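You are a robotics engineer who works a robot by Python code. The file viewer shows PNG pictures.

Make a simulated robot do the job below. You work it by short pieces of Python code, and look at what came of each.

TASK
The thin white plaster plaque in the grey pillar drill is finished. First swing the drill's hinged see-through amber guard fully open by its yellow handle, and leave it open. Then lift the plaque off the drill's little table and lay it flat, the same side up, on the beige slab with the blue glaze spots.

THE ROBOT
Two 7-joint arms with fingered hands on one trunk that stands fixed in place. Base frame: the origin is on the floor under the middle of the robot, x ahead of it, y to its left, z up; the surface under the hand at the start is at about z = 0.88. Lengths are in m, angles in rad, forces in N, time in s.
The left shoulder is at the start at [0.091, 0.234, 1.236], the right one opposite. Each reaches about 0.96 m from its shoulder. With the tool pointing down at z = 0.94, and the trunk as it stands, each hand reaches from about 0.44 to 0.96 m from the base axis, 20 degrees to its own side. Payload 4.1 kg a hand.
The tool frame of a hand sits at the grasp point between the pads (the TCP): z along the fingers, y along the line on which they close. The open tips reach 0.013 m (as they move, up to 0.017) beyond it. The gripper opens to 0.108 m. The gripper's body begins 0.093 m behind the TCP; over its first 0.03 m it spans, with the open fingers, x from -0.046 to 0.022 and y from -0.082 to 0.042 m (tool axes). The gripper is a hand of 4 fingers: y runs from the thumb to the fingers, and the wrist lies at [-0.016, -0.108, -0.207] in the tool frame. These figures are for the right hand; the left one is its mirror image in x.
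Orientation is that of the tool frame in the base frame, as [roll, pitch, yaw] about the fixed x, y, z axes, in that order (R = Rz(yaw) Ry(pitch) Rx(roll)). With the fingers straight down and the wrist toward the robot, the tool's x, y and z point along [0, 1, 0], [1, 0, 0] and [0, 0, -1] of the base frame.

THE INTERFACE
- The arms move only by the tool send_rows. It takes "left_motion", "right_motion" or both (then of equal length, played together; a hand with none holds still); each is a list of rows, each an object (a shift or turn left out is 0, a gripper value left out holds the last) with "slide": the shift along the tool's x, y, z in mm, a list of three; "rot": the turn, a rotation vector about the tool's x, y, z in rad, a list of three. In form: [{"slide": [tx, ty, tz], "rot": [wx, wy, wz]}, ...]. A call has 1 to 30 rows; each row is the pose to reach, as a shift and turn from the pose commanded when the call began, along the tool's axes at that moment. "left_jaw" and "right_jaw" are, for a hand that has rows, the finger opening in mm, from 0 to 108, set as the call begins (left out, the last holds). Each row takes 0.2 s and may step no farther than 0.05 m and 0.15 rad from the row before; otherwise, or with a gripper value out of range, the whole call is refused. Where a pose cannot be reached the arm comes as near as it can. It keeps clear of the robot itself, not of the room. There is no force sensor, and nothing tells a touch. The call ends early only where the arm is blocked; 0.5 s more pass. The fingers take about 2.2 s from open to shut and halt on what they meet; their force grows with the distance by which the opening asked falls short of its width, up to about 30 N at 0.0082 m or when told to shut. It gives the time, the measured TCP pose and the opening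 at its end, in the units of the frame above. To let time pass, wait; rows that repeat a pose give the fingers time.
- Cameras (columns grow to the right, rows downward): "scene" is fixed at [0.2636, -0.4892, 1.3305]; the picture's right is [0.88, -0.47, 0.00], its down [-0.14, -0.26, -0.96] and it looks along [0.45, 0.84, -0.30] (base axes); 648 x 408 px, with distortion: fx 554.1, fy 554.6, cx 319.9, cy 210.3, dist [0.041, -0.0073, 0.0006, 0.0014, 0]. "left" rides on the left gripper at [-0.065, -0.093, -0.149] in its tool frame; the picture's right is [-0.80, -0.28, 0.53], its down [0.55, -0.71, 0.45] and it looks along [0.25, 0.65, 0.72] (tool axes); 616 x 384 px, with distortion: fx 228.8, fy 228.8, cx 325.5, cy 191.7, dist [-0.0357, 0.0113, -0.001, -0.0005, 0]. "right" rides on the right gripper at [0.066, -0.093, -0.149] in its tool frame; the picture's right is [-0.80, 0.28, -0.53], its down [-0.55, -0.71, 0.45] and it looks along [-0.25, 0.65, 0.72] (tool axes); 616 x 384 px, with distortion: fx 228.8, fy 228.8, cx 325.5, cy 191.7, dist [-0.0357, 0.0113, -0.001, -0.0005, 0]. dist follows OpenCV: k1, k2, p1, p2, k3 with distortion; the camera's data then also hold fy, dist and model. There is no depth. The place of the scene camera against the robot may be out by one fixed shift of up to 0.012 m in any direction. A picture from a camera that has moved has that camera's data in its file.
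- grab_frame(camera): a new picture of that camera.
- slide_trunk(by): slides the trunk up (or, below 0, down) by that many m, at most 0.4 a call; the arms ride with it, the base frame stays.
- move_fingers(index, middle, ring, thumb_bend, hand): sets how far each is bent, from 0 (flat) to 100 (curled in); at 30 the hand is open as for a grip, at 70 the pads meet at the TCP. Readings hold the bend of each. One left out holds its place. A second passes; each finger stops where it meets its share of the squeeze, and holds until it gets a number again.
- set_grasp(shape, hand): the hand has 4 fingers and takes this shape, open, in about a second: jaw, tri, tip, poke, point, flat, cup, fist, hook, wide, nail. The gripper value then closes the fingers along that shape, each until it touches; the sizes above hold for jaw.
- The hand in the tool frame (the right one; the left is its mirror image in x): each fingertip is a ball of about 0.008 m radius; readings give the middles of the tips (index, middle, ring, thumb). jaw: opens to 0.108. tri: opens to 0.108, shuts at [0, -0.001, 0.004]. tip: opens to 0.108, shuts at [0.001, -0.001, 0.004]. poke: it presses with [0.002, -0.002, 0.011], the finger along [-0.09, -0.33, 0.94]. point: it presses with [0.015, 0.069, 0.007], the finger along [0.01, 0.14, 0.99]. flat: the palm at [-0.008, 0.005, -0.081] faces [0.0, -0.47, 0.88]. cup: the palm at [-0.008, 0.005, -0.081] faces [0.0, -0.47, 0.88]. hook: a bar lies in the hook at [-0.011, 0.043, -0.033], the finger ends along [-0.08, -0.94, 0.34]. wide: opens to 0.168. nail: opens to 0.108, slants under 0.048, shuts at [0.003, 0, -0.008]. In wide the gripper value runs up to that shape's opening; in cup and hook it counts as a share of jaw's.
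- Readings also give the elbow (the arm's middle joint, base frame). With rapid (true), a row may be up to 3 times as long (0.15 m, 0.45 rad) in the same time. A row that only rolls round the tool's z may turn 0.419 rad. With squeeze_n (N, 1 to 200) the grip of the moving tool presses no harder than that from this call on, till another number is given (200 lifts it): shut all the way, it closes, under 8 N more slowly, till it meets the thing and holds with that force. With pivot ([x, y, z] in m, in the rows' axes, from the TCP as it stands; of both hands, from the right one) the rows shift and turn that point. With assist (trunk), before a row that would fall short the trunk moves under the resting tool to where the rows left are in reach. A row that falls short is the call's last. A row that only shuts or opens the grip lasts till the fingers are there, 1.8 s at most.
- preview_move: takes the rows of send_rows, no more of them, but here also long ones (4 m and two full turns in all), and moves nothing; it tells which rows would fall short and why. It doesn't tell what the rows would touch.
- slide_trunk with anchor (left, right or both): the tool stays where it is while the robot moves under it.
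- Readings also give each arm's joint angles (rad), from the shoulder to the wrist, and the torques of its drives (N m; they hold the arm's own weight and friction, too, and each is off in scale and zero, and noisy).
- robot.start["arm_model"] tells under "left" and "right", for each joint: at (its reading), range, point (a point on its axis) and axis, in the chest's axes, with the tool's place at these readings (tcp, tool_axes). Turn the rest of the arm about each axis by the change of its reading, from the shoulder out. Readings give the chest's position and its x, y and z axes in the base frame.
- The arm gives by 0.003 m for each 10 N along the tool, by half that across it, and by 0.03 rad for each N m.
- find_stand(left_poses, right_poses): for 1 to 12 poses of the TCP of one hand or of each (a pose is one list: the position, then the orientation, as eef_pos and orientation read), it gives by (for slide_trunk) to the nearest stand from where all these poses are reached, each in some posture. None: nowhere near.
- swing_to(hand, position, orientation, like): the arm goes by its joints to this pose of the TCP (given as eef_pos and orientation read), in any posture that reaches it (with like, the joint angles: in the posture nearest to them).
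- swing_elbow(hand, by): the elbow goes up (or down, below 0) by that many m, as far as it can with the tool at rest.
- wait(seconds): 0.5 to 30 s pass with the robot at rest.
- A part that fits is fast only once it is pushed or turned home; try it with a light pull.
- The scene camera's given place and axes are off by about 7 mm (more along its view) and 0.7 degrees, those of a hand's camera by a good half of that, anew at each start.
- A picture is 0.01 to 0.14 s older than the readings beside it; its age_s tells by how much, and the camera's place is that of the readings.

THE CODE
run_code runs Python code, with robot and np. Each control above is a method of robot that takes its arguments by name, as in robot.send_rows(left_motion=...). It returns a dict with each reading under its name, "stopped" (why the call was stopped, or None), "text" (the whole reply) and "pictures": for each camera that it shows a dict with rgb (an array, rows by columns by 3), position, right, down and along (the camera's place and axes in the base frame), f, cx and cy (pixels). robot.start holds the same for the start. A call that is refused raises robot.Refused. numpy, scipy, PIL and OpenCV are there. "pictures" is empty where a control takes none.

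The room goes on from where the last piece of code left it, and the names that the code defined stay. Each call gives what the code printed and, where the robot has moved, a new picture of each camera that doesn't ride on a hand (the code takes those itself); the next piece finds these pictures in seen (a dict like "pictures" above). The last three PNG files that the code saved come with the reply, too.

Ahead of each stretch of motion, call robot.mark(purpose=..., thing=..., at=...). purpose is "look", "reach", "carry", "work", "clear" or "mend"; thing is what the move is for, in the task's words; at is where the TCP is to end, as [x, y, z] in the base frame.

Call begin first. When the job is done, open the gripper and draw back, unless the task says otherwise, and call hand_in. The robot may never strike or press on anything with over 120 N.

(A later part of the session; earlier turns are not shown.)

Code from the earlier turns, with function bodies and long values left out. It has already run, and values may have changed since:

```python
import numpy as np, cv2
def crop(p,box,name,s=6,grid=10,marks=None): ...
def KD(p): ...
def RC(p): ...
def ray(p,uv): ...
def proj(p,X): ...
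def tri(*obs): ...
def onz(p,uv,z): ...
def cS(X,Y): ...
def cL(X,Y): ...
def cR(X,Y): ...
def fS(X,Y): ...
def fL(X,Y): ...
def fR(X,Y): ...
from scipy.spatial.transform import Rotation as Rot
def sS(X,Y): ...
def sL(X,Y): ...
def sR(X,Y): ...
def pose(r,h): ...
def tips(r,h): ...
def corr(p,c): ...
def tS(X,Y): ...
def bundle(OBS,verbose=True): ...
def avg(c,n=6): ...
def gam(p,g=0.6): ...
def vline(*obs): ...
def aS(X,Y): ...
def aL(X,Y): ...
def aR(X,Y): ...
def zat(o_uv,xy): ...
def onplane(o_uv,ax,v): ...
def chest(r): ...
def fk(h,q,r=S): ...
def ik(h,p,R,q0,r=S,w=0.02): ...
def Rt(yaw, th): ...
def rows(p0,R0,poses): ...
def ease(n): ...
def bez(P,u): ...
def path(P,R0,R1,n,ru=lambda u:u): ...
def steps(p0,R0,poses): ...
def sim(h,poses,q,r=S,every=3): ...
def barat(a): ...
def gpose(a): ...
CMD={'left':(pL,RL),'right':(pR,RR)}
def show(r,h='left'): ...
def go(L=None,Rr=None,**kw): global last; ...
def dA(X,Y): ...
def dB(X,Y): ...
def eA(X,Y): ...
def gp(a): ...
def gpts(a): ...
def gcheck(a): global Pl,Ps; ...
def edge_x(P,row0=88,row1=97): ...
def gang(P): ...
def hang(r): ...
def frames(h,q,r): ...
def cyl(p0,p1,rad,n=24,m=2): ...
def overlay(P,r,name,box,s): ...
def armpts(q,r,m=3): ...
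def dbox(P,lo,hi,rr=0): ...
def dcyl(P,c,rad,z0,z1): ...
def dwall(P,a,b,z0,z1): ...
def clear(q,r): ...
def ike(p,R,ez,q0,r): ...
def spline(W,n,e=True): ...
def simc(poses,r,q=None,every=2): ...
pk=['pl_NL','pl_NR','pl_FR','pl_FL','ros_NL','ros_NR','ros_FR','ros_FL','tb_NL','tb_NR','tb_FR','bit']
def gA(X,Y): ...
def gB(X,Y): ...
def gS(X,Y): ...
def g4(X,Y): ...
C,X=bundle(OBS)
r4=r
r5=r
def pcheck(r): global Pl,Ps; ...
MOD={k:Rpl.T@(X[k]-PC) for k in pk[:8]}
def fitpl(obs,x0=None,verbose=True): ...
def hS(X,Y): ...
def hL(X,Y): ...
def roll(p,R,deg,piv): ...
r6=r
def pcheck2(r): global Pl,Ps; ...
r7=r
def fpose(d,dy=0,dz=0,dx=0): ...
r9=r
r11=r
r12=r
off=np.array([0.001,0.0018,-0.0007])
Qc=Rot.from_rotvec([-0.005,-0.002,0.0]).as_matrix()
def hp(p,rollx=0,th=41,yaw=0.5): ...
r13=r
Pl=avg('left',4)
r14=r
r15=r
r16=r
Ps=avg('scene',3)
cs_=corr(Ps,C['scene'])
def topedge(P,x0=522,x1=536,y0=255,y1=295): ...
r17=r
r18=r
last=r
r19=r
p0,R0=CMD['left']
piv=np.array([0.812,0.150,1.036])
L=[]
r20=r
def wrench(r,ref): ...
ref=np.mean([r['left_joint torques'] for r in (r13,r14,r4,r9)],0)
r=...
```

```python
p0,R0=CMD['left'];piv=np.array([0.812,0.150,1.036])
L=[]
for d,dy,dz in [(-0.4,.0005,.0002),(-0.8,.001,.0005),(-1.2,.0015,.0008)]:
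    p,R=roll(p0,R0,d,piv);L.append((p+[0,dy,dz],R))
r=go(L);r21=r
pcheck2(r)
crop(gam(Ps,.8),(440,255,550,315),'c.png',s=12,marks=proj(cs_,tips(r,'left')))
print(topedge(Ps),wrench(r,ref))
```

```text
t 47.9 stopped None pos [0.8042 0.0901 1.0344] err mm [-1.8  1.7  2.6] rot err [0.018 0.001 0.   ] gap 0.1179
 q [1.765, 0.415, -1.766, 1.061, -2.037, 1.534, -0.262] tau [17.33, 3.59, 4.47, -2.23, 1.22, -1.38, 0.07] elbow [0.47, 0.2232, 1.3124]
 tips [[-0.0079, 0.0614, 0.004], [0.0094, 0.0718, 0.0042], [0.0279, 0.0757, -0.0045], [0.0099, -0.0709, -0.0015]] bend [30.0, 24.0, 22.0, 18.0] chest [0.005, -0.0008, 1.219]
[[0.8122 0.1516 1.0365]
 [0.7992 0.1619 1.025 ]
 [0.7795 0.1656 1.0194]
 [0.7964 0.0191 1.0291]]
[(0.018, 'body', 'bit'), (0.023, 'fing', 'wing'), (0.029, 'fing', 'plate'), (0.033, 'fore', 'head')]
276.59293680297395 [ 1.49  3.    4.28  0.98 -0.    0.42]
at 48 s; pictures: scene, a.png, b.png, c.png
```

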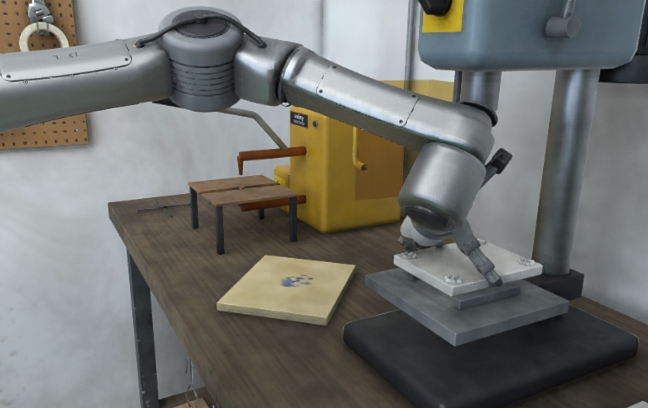

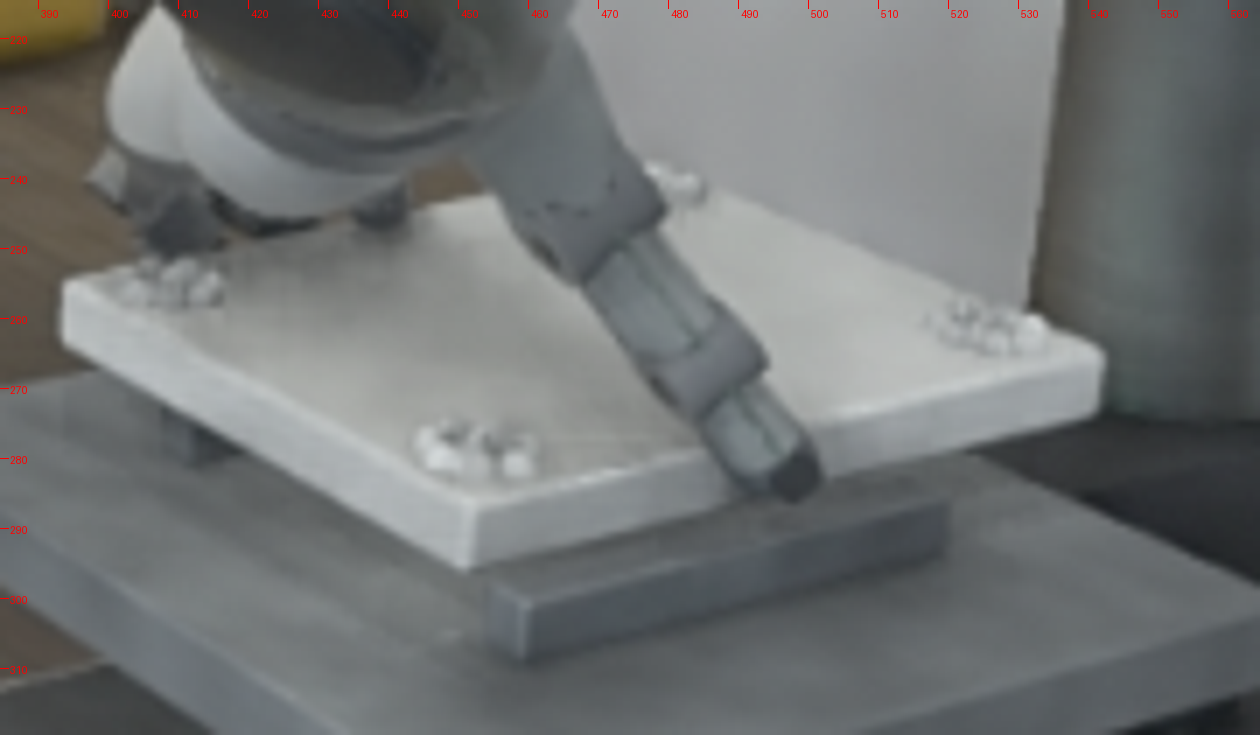

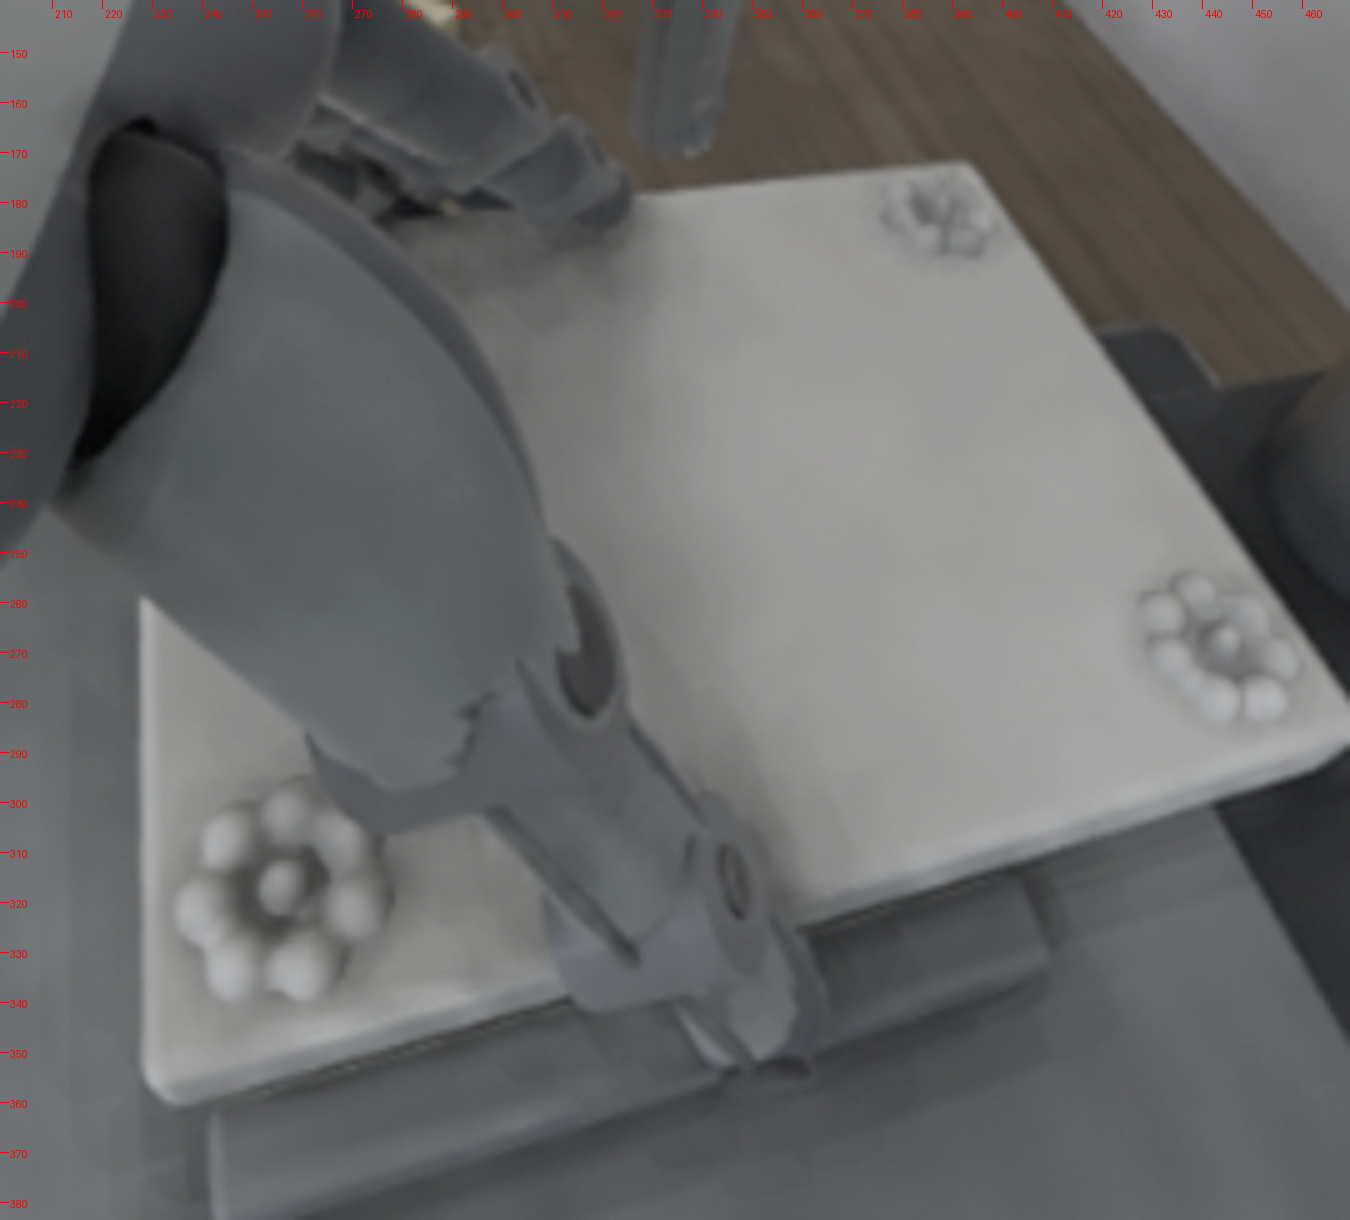

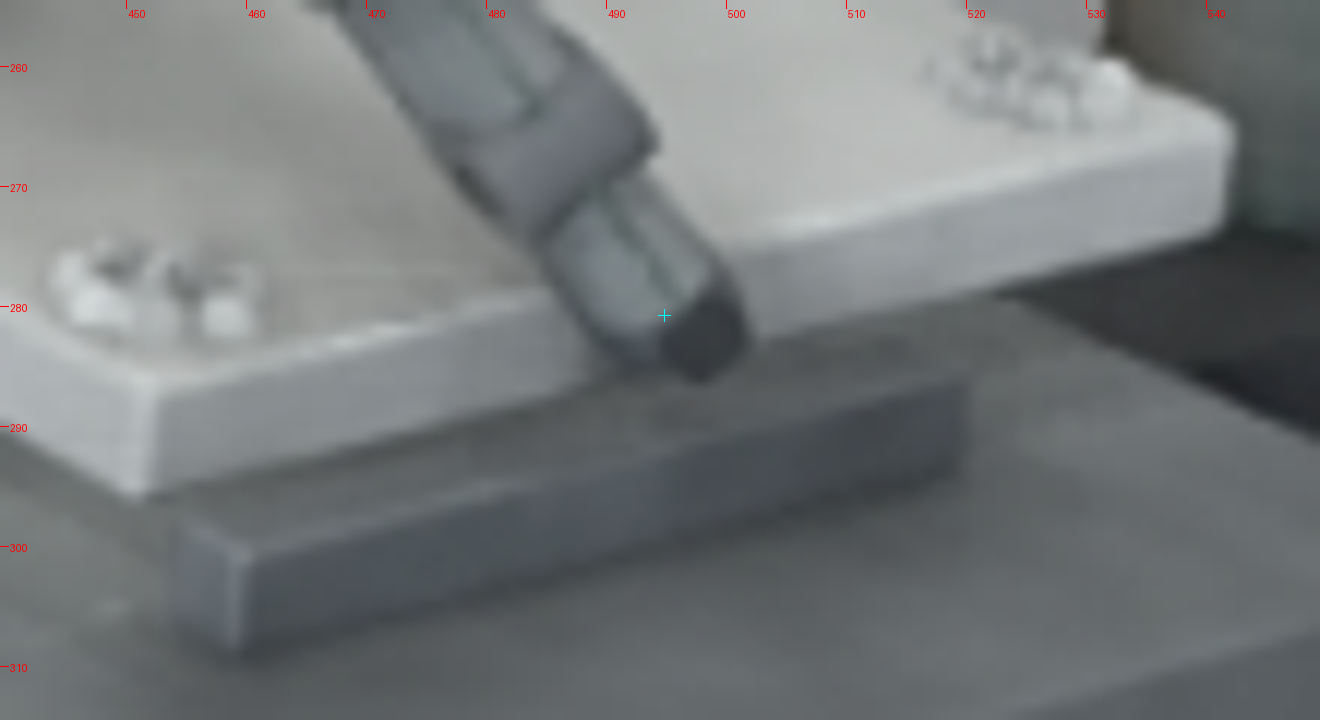

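```python
robot.mark(purpose='mend',thing='white plaster plaque',at=[0.805,0.068,1.031])
r=robot.move_fingers(thumb_bend=4,hand='left');show(r);print(wrench(r,ref),topedge(avg('scene',3)))
p0,R0=CMD['left']
r=go([(p0+[0,0.001,-0.0015],R0),(p0+[0,0.0015,-0.003],R0),(p0+[0,0.0015,-0.004],R0)]);r22=r
pcheck2(r)
crop(gam(Ps,.8),(440,255,550,315),'c.png',s=12,marks=proj(cs_,tips(r,'left')))
print(topedge(Ps),wrench(r,ref))
```

```text
t 49.0 stopped None pos [0.8045 0.0897 1.0344] err mm [-1.5  1.3  2.6] rot err [0.009 0.    0.   ] gap 0.1258
 q [1.763, 0.415, -1.765, 1.059, -2.035, 1.531, -0.262] tau [17.01, 4.05, 4.46, -3.43, 0.51, -1.03, -0.02] elbow [0.4683, 0.2246, 1.3139]
 tips [[-0.0091, 0.0616, 0.004], [0.0099, 0.0748, 0.0031], [0.028, 0.0762, -0.0052], [0.0091, -0.0779, -0.0048]] bend [30.0, 24.0, 21.0, 14.0] chest [0.005, -0.0008, 1.219]
[-0.91  3.01  3.68  0.47 -0.09  0.15] 277.3491408934708
t 49.8 stopped None pos [0.8047 0.0895 1.0315] err mm [-1.3 -0.4  3.7] rot err [0.016 0.002 0.002] gap 0.1263
 q [1.761, 0.415, -1.766, 1.059, -2.039, 1.532, -0.26] tau [16.19, 4.52, 3.45, -3.3, 1.0, -0.71, -0.03] elbow [0.4691, 0.225, 1.3105]
 tips [[-0.0091, 0.0616, 0.004], [0.0106, 0.073, 0.0026], [0.028, 0.0762, -0.0052], [0.0103, -0.0779, -0.0047]] bend [30.0, 24.0, 22.0, 13.0] chest [0.0036, -0.0005, 1.2199]
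[[0.8135 0.1512 1.0343]
 [0.7976 0.1624 1.0224]
 [0.7793 0.1654 1.0169]
 [0.7947 0.0115 1.0284]]
[(0.019, 'body', 'bit'), (0.025, 'fing', 'wing'), (0.028, 'fing', 'plate'), (0.034, 'fore', 'head')]
275.5353269290363 [ 0.64  1.09  4.88  0.69 -0.16  0.21]
at 50 s; pictures: scene, a.png, b.png, c.png
```

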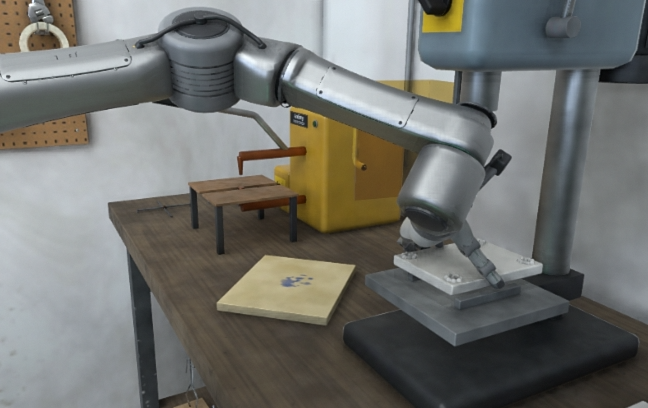

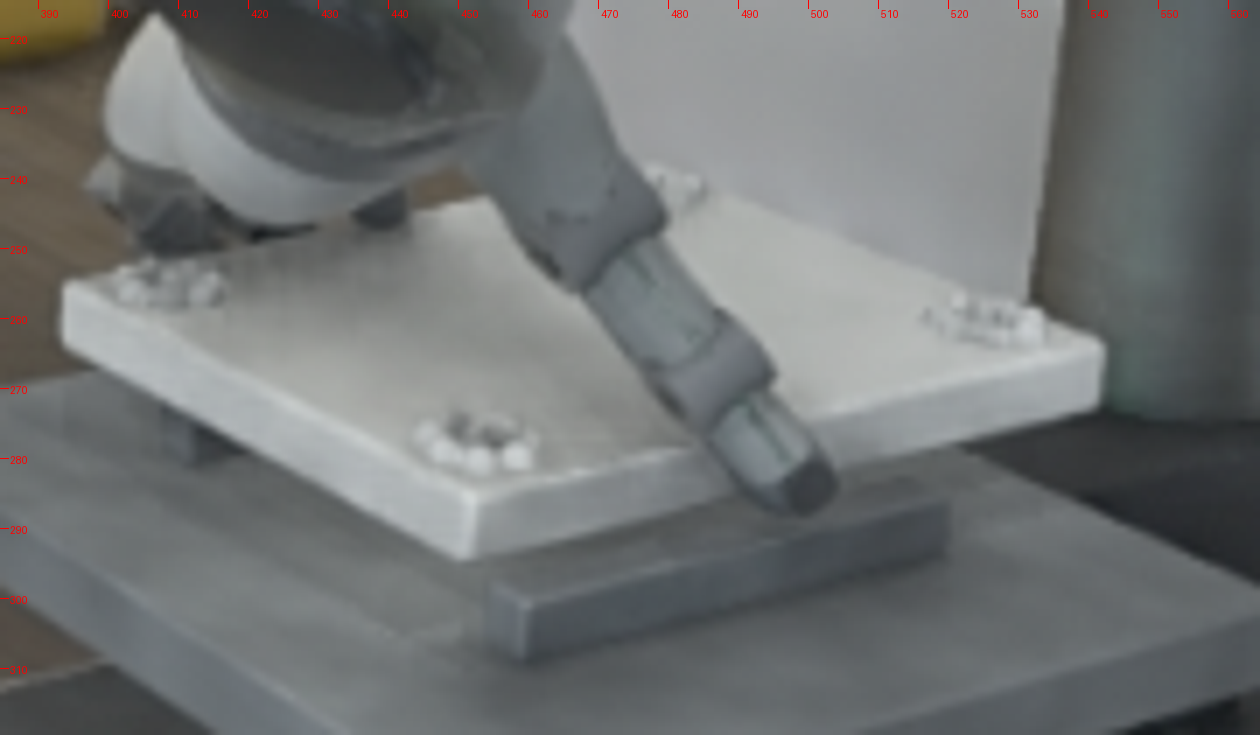

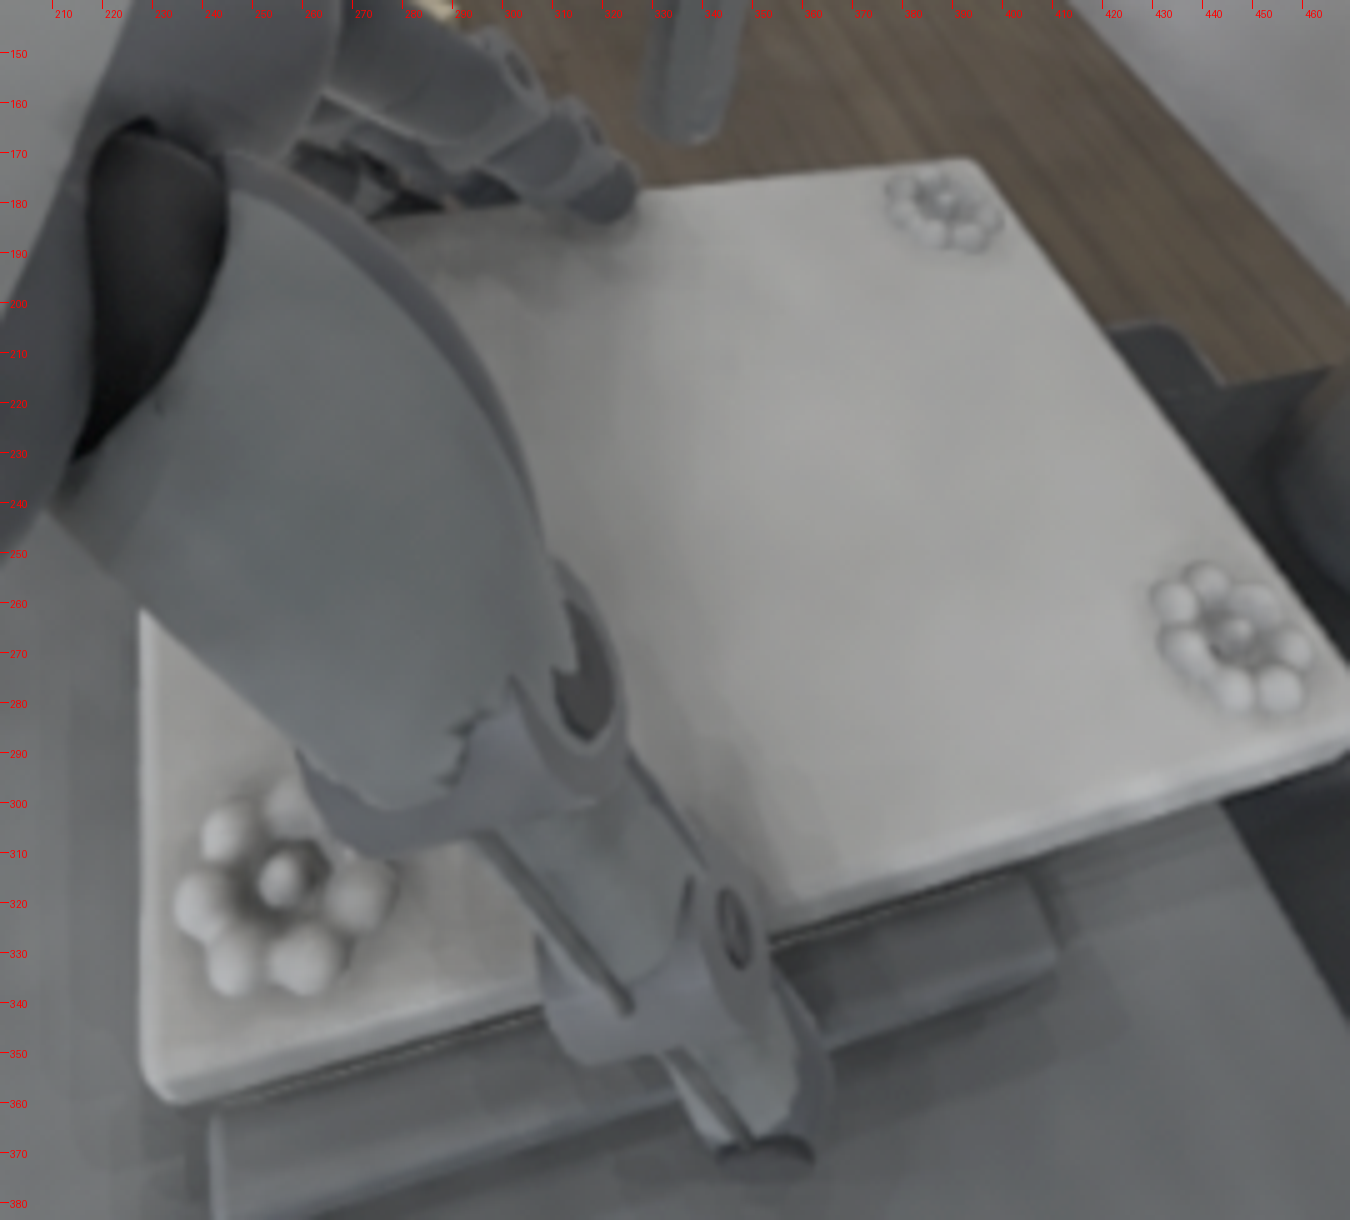

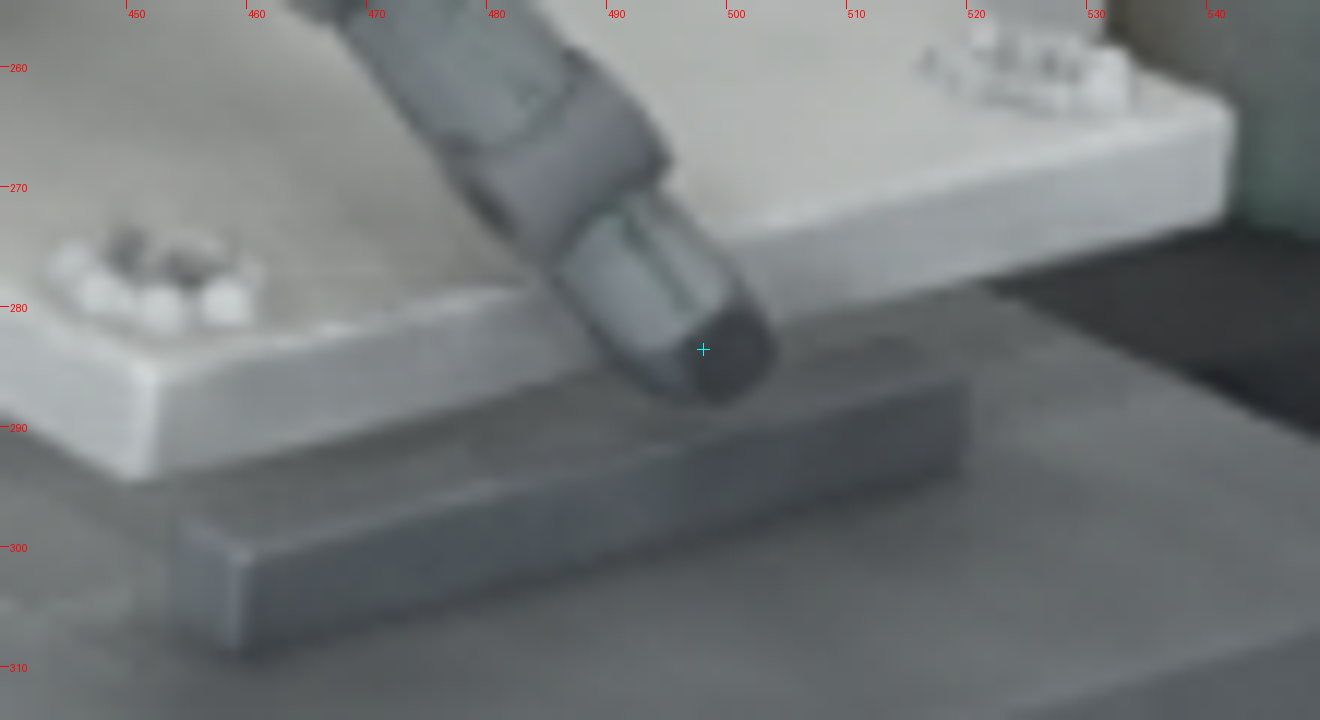

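```python
p0,R0=CMD['left']
r=go([(p0+[0,dy/1e3,dz/1e3],R0) for dy,dz in [(-1.5,-1.5),(-5,-2.6),(-10,-3.2),(-15,-3.4),(-20,-3.2)]]);r23=r
pcheck2(r)
crop(gam(Ps,.8),(440,255,550,315),'c.png',s=12,marks=proj(cs_,tips(r,'left')))
print(topedge(Ps),wrench(r,ref))
```

```text
t 51.3 stopped None pos [0.8064 0.0719 1.0289] err mm [0.4 2.  4.3] rot err [ 0.026 -0.003  0.008] gap 0.13
 q [1.759, 0.361, -1.765, 1.004, -2.04, 1.546, -0.265] tau [14.42, 2.07, 3.94, -1.09, 1.99, -2.26, 0.04] elbow [0.4708, 0.2058, 1.3052]
 tips [[-0.0095, 0.0653, 0.0024], [0.0091, 0.0751, 0.0026], [0.0271, 0.0754, -0.0048], [0.0103, -0.0795, -0.0061]] bend [28.0, 23.0, 22.0, 12.0] chest [0.0027, -0.0006, 1.2186]
[[ 0.814   0.1373  1.0339]
 [ 0.8     0.147   1.0215]
 [ 0.7816  0.147   1.0152]
 [ 0.796  -0.0078  1.026 ]]
[(0.021, 'body', 'bit'), (0.026, 'fing', 'wing'), (0.041, 'fore', 'head'), (0.046, 'fing', 'plate')]
278.52406919894696 [0.06 3.87 9.89 1.29 0.06 0.55]
at 51 s; pictures: scene, a.png, b.png, c.png
```

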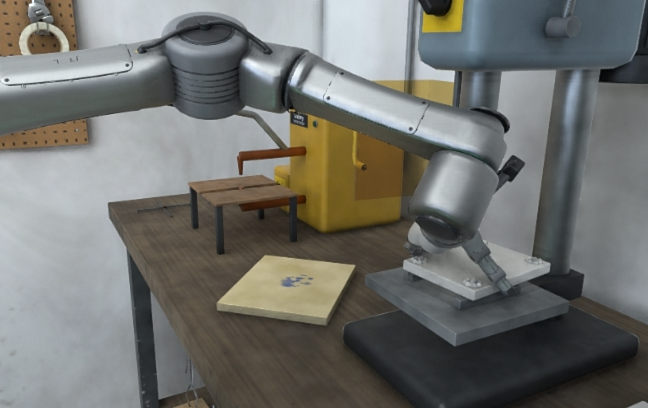

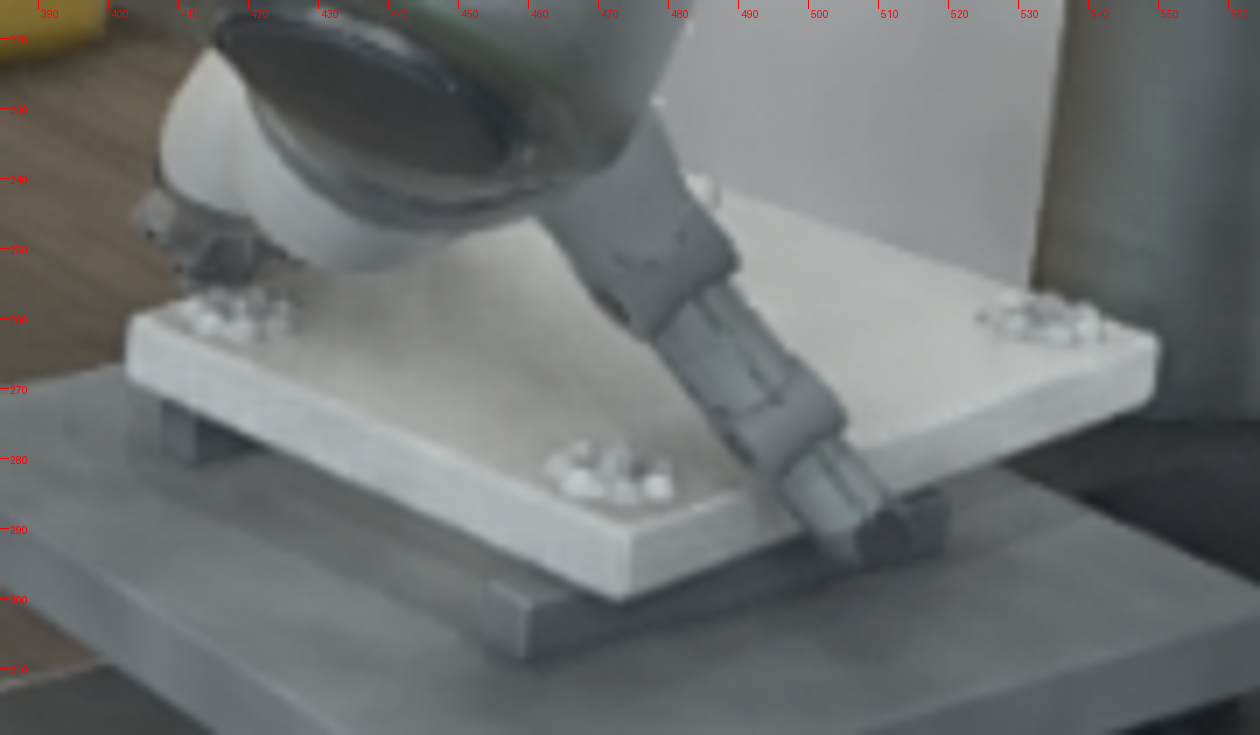

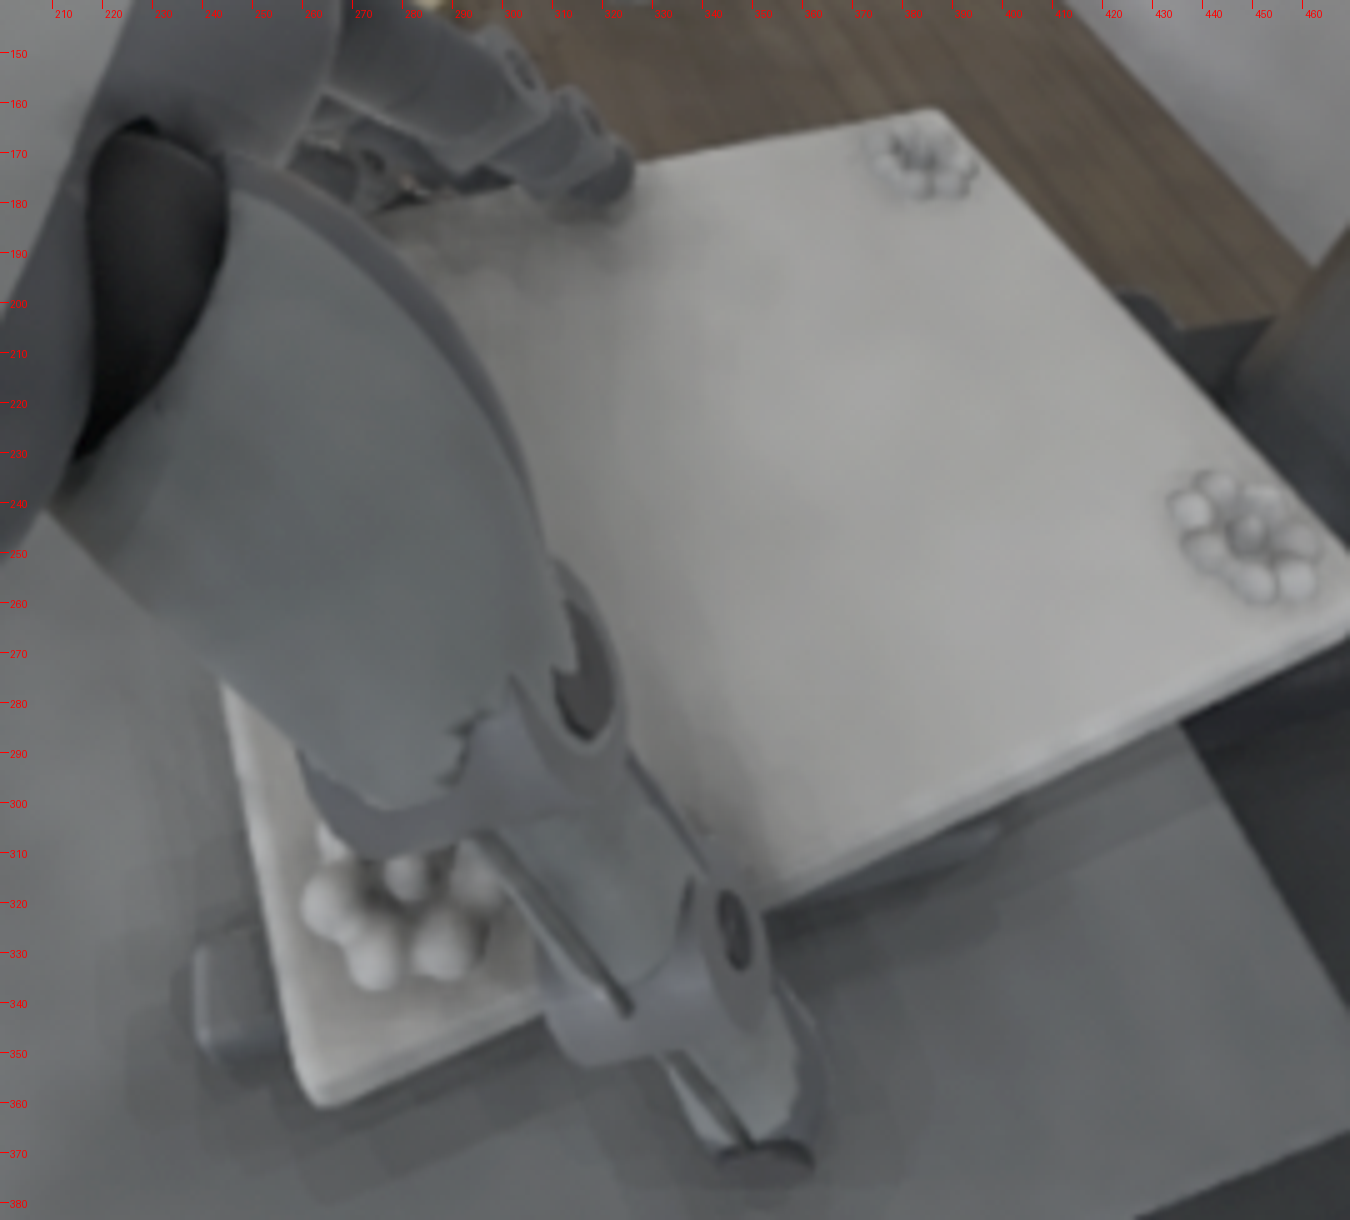

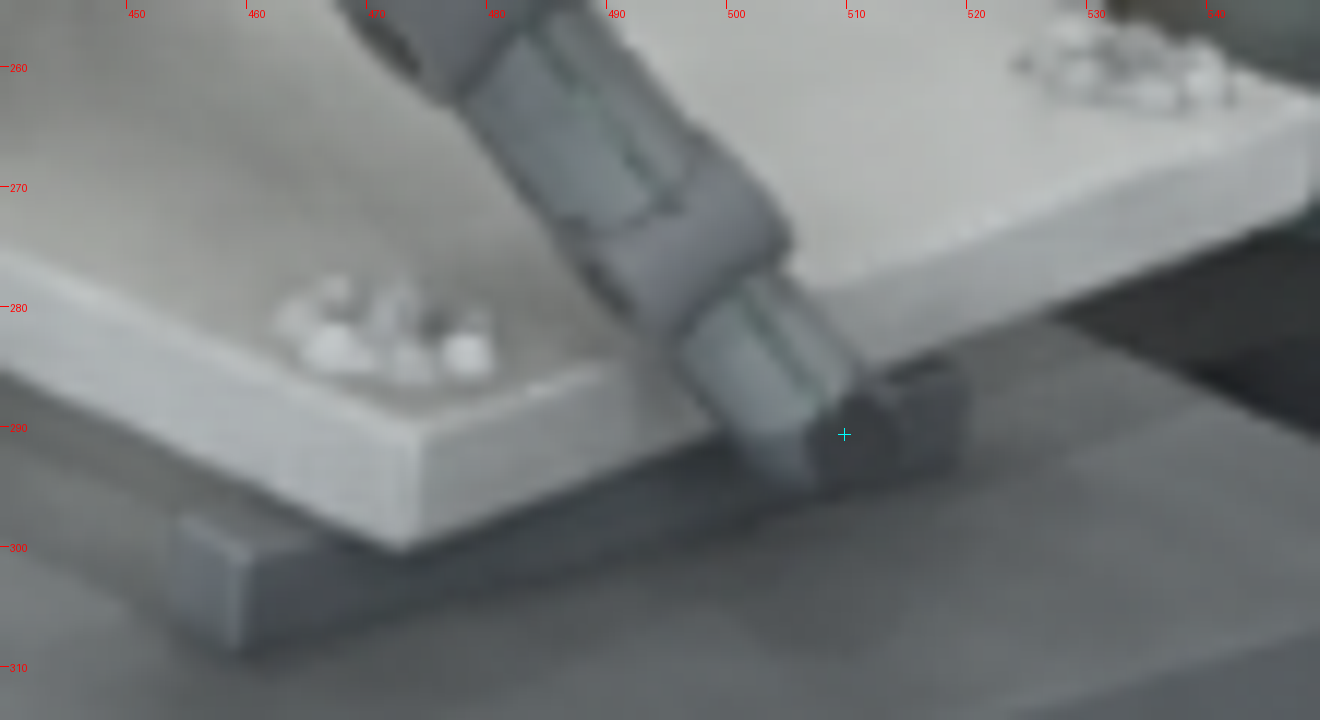

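```python
cs_,cl_=corr(Ps,C['scene']),corr(Pl,C['left'])
oS=[(cs_,'pl_NL',hS(130,318)),(cs_,'pl_NR',hS(628,531)),(cs_,'pl_FR',hS(1163,341)),(cs_,'ros_NL',hS(234,313)),(cs_,'ros_NR',hS(611,474)),(cs_,'ros_FR',hS(1046,318))]
oL=[(cl_,'ros_NR',hL(406,880)),(cl_,'ros_FR',hL(1245,536)),(cl_,'ros_FL',hL(920,165)),(cl_,'pl_FL',hL(938,106)),(cl_,'pl_NR',hL(312,1094))]
for o in (oS,oS+oL):
    x=fitpl(o);R=Rot.from_euler('xyz',x[3:]).as_matrix()
    print(((tips(r23,'left')-x[:3])@R*1000).round(1))
    print('top corners',[(x[:3]+R@(MOD[k])).round(4).tolist() for k in pk[:4]])
```

```text
pose [0.8187 0.0775 1.0317] [-0.5  0.6  8.3] res [-0.3 -0.  -0.1  0.3  0.1 -0.3  0.4  0.1  0.2 -0.4 -0.2  0.4]
[[  4.   59.8   2.7]
 [ -8.4  71.5  -9.6]
 [-26.5  74.2 -16.1]
 [-34.8 -81.1  -6.7]]
top corners [[0.7266, 0.1286, 1.032], [0.7436, 0.002, 1.033], [0.9106, 0.0264, 1.0314], [0.8942, 0.1532, 1.0304]]
pose [0.8237 0.0814 1.0288] [-0.2  0.6  8.3] res [ 0.8  0.1  0.4  0.6  0.1  0.3  1.3  0.3  0.7 -0.  -0.1  1.   0.3 -2.7
 -0.1 -1.  -0.4 -1.   0.5  0.5 -3.1  0.6]
[[ -1.5  56.7   5.3]
 [-13.9  68.3  -7.1]
 [-32.   71.1 -13.6]
 [-40.2 -84.2  -3.5]]
top corners [[0.7316, 0.1325, 1.0294], [0.7485, 0.0059, 1.0298], [0.9155, 0.0302, 1.0282], [0.8992, 0.157, 1.0277]]
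at 51 s; pictures: none, as the robot has not moved
```

```python
def hp2(p,yaw,th,rollx=0): return np.array(p)+off,Qc@Rot.from_euler('z',yaw,degrees=True).as_matrix()@Rot.from_euler('x',rollx,degrees=True).as_matrix()@Rt(0,th)
off=np.array([0.0005,0.0014,0.0]);Qc=Rot.from_rotvec([-0.003,-0.003,-0.003]).as_matrix()
robot.mark(purpose='reach',thing='white plaster plaque',at=[0.823,0.079,1.025])
p0,R0=CMD['left'];pG,RG=hp2([0.8228,0.0792,1.0253],8.3,43,0.7)
pa=p0+[0,0.006,0.0075]
L=[(p0+[0,.002,.004],R0),(p0+[0,.0045,.0065],R0),(pa,R0)]+path([pa,[0.815,0.0805,1.031],pG],R0,RG,4)
simc(L,last,every=1)
r=go(L,left_jaw=152);r24=r
pcheck2(r);print(wrench(r,ref))
```

```text
0 [0.806 0.072 1.029] [ 1.76  0.37 -1.77  1.01 -2.02  1.52 -0.27] 0.0 0.0 [0.47 0.21 1.31] [(0.02, 'body', 'bit'), (0.026, 'fing', 'wing')]
1 [0.806 0.074 1.031] [ 1.77  0.38 -1.78  1.01 -2.    1.51 -0.27] 0.0 0.0 [0.47 0.21 1.31] [(0.019, 'body', 'bit'), (0.024, 'fing', 'wing')]
2 [0.806 0.076 1.032] [ 1.78  0.38 -1.8   1.02 -1.99  1.5  -0.26] 0.0 0.0 [0.47 0.21 1.31] [(0.018, 'body', 'bit'), (0.024, 'fing', 'wing')]
3 [0.81  0.078 1.031] [ 1.78  0.36 -1.81  0.98 -1.98  1.51 -0.26] 0.0 0.0 [0.47 0.2  1.31] [(0.016, 'body', 'bit'), (0.023, 'fing', 'wing')]
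4 [0.815 0.079 1.03 ] [ 1.77  0.33 -1.83  0.92 -1.97  1.52 -0.26] 0.0 0.0 [0.47 0.19 1.31] [(0.013, 'body', 'bit'), (0.023, 'fing', 'wing')]
5 [0.82  0.08  1.027] [ 1.77  0.29 -1.84  0.84 -1.96  1.53 -0.26] 0.0 0.0 [0.47 0.18 1.3 ] [(0.013, 'body', 'bit'), (0.023, 'fing', 'wing')]
6 [0.823 0.081 1.025] [ 1.76  0.26 -1.85  0.79 -1.96  1.54 -0.26] 0.0 0.0 [0.47 0.17 1.29] [(0.015, 'body', 'bit'), (0.024, 'fing', 'wing')]
t 53.2 stopped None pos [0.8219 0.0792 1.0254] err mm [-1.4 -1.4  0.1] rot err [0.001 0.002 0.003] gap 0.1555
 q [1.733, 0.276, -1.765, 0.808, -2.037, 1.587, -0.265] tau [18.91, 7.39, 3.18, -4.61, -0.35, 0.11, 0.03] elbow [0.4714, 0.1771, 1.2852]
 tips [[-0.0093, 0.0828, -0.0117], [0.0104, 0.083, -0.0109], [0.0281, 0.084, -0.0155], [0.0098, -0.0868, -0.0139]] bend [18.0, 19.0, 16.0, 0.0] chest [0.0059, -0.001, 1.2196]
[[ 0.8088  0.1608  1.0411]
 [ 0.795   0.1591  1.0271]
 [ 0.779   0.1579  1.0184]
 [ 0.818  -0.0091  1.028 ]]
[(0.013, 'body', 'bit'), (0.023, 'fing', 'wing'), (0.038, 'fore', 'head'), (0.043, 'body', 'wing')]
[ 0.07 -1.25  0.06  0.26 -0.01  0.22]
at 53 s; pictures: scene, a.png, b.png
```

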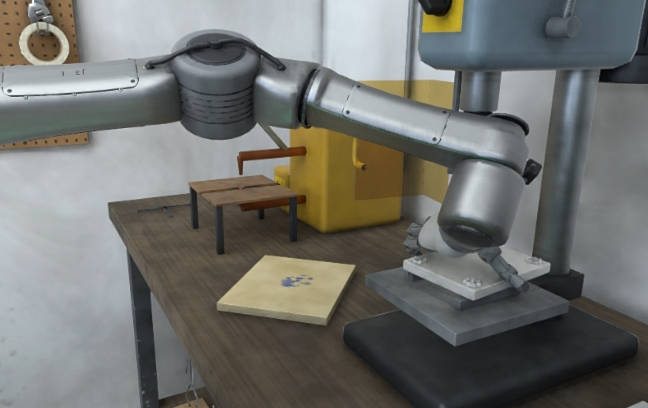

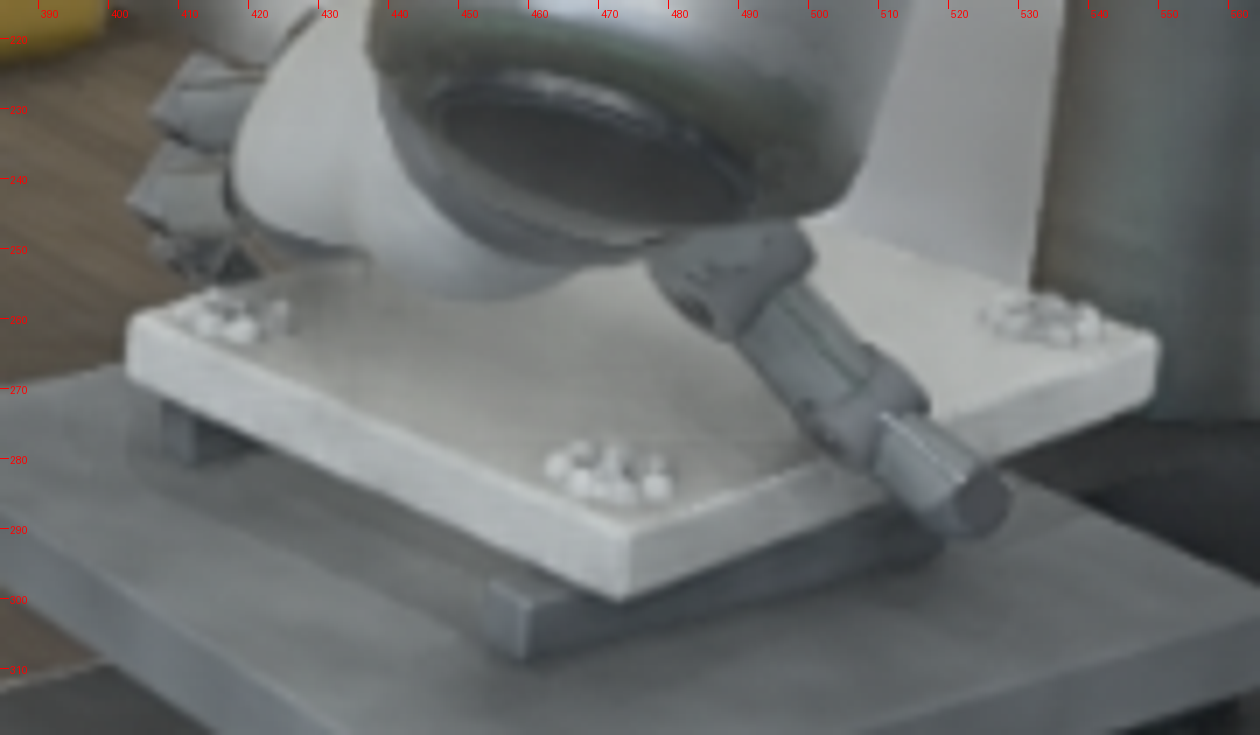

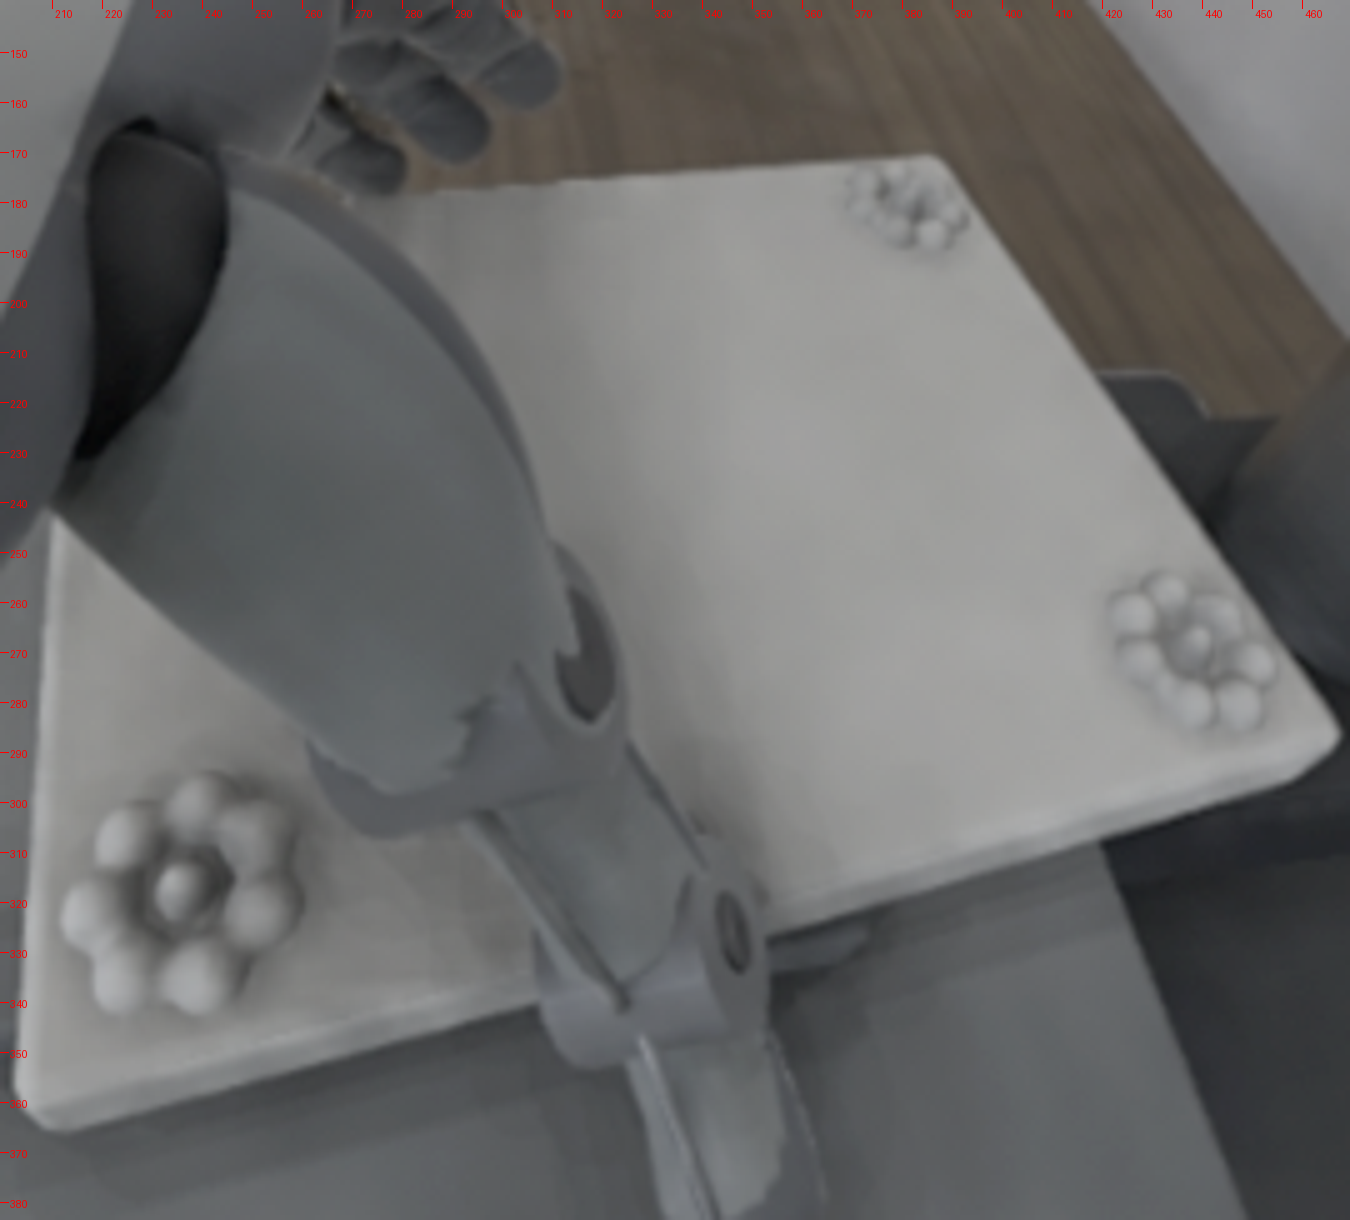

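```python
cs_,cl_=corr(Ps,C['scene']),corr(Pl,C['left'])
oS=[(cs_,'pl_NL',hS(130,318)),(cs_,'pl_NR',hS(628,531)),(cs_,'pl_FR',hS(1163,341)),(cs_,'ros_NL',hS(234,313)),(cs_,'ros_NR',hS(611,474)),(cs_,'ros_FR',hS(1046,318))]
oL=[(cl_,'ros_NR',hL(183,893)),(cl_,'ros_FR',hL(1190,650)),(cl_,'ros_FL',hL(905,208)),(cl_,'pl_FL',hL(937,153)),(cl_,'pl_NR',hL(14,1100)),(cl_,'pl_FR',hL(1348,735))]
D,e=tri((cs_,hS(863,408)),(cl_,hL(655,985)));print(D,e)
for o in (oS,oS+oL):
    x=fitpl(o);R=Rot.from_euler('xyz',x[3:]).as_matrix()
    print(((np.vstack([tips(r24,'left'),D,pose(r24,'left')[0]])-x[:3])@R*1000).round(1))
crop(gam(Ps,.8),(480,245,540,305),'a.png',s=14,marks=proj(cs_,[D,tips(r24,'left')[3]]))
```

```text
[0.80916495 0.00876723 1.04189966] [array([1.1, 0.2]), array([-2. , -2.1])]
pose [0.8187 0.0775 1.0317] [-0.5  0.6  8.3] res [-0.3 -0.  -0.1  0.3  0.1 -0.3  0.4  0.1  0.2 -0.4 -0.2  0.4]
[[  2.1  83.7  10.2]
 [-11.6  84.2  -4. ]
 [-27.6  85.4 -12.8]
 [-13.3 -85.6  -4.5]
 [-19.5 -66.8   9.5]
 [  3.4   1.2  -6.2]]
pose [0.8241 0.0818 1.0284] [-0.4  0.5  7.9] res [ 0.8  0.2 -0.1  0.6  0.2  0.4  1.3  0.4  0.3 -0.   0.   1.1  0.2 -3.4
  0.1 -1.6  0.4 -0.4  1.6  0.7 -1.3  1.3 -0.8 -0.7]
[[ -4.4  80.3  13.2]
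 [-18.1  80.7  -0.9]
 [-34.1  81.7  -9.8]
 [-18.6 -89.2  -1.1]
 [-25.  -70.3  12.8]
 [ -2.5  -2.2  -3. ]]
at 53 s; pictures: a.png
```

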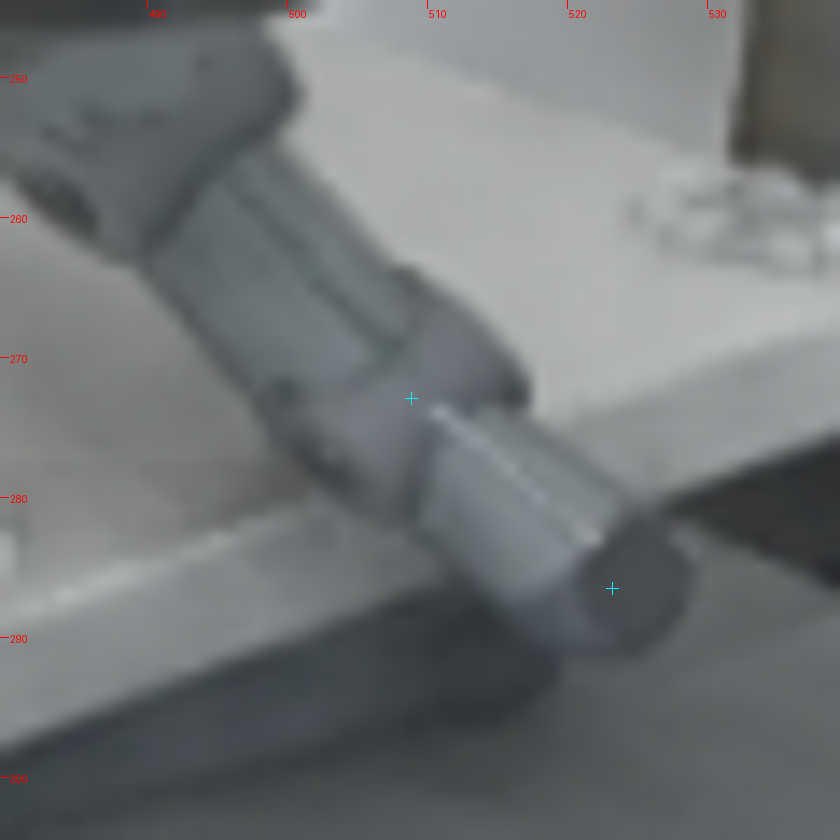

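```python
r=go([CMD['left']],left_jaw=100,squeeze_n=22);r25=r
pcheck2(r);print(wrench(r,ref))
crop(gam(Ps,.8),(480,245,540,305),'c.png',s=14,marks=proj(cs_,tips(r,'left')))
```

```text
t 54.3 stopped None pos [0.8221 0.0809 1.029 ] err mm [-1.2  0.3  3.7] rot err [0.003 0.002 0.004] gap 0.1328
 q [1.735, 0.278, -1.765, 0.812, -2.037, 1.588, -0.265] tau [17.74, 6.36, 2.84, -3.84, 0.06, -0.63, -0.1] elbow [0.4676, 0.1778, 1.2837]
 tips [[-0.0092, 0.067, 0.0028], [0.0093, 0.0691, 0.0003], [0.0275, 0.0718, -0.0048], [0.0103, -0.0813, -0.0085]] bend [27.0, 27.0, 24.0, 0.0] chest [0.0045, -0.0008, 1.2192]
[[ 0.8209  0.1484  1.034 ]
 [ 0.8055  0.1484  1.0233]
 [ 0.7885  0.1487  1.0146]
 [ 0.8207 -0.0015  1.0272]]
[(0.013, 'body', 'bit'), (0.022, 'fing', 'wing'), (0.038, 'fore', 'head'), (0.042, 'fing', 'plate')]
[-1.66 -0.32  3.27  0.38 -0.02  0.36]
at 54 s; pictures: scene, a.png, b.png, c.png
```

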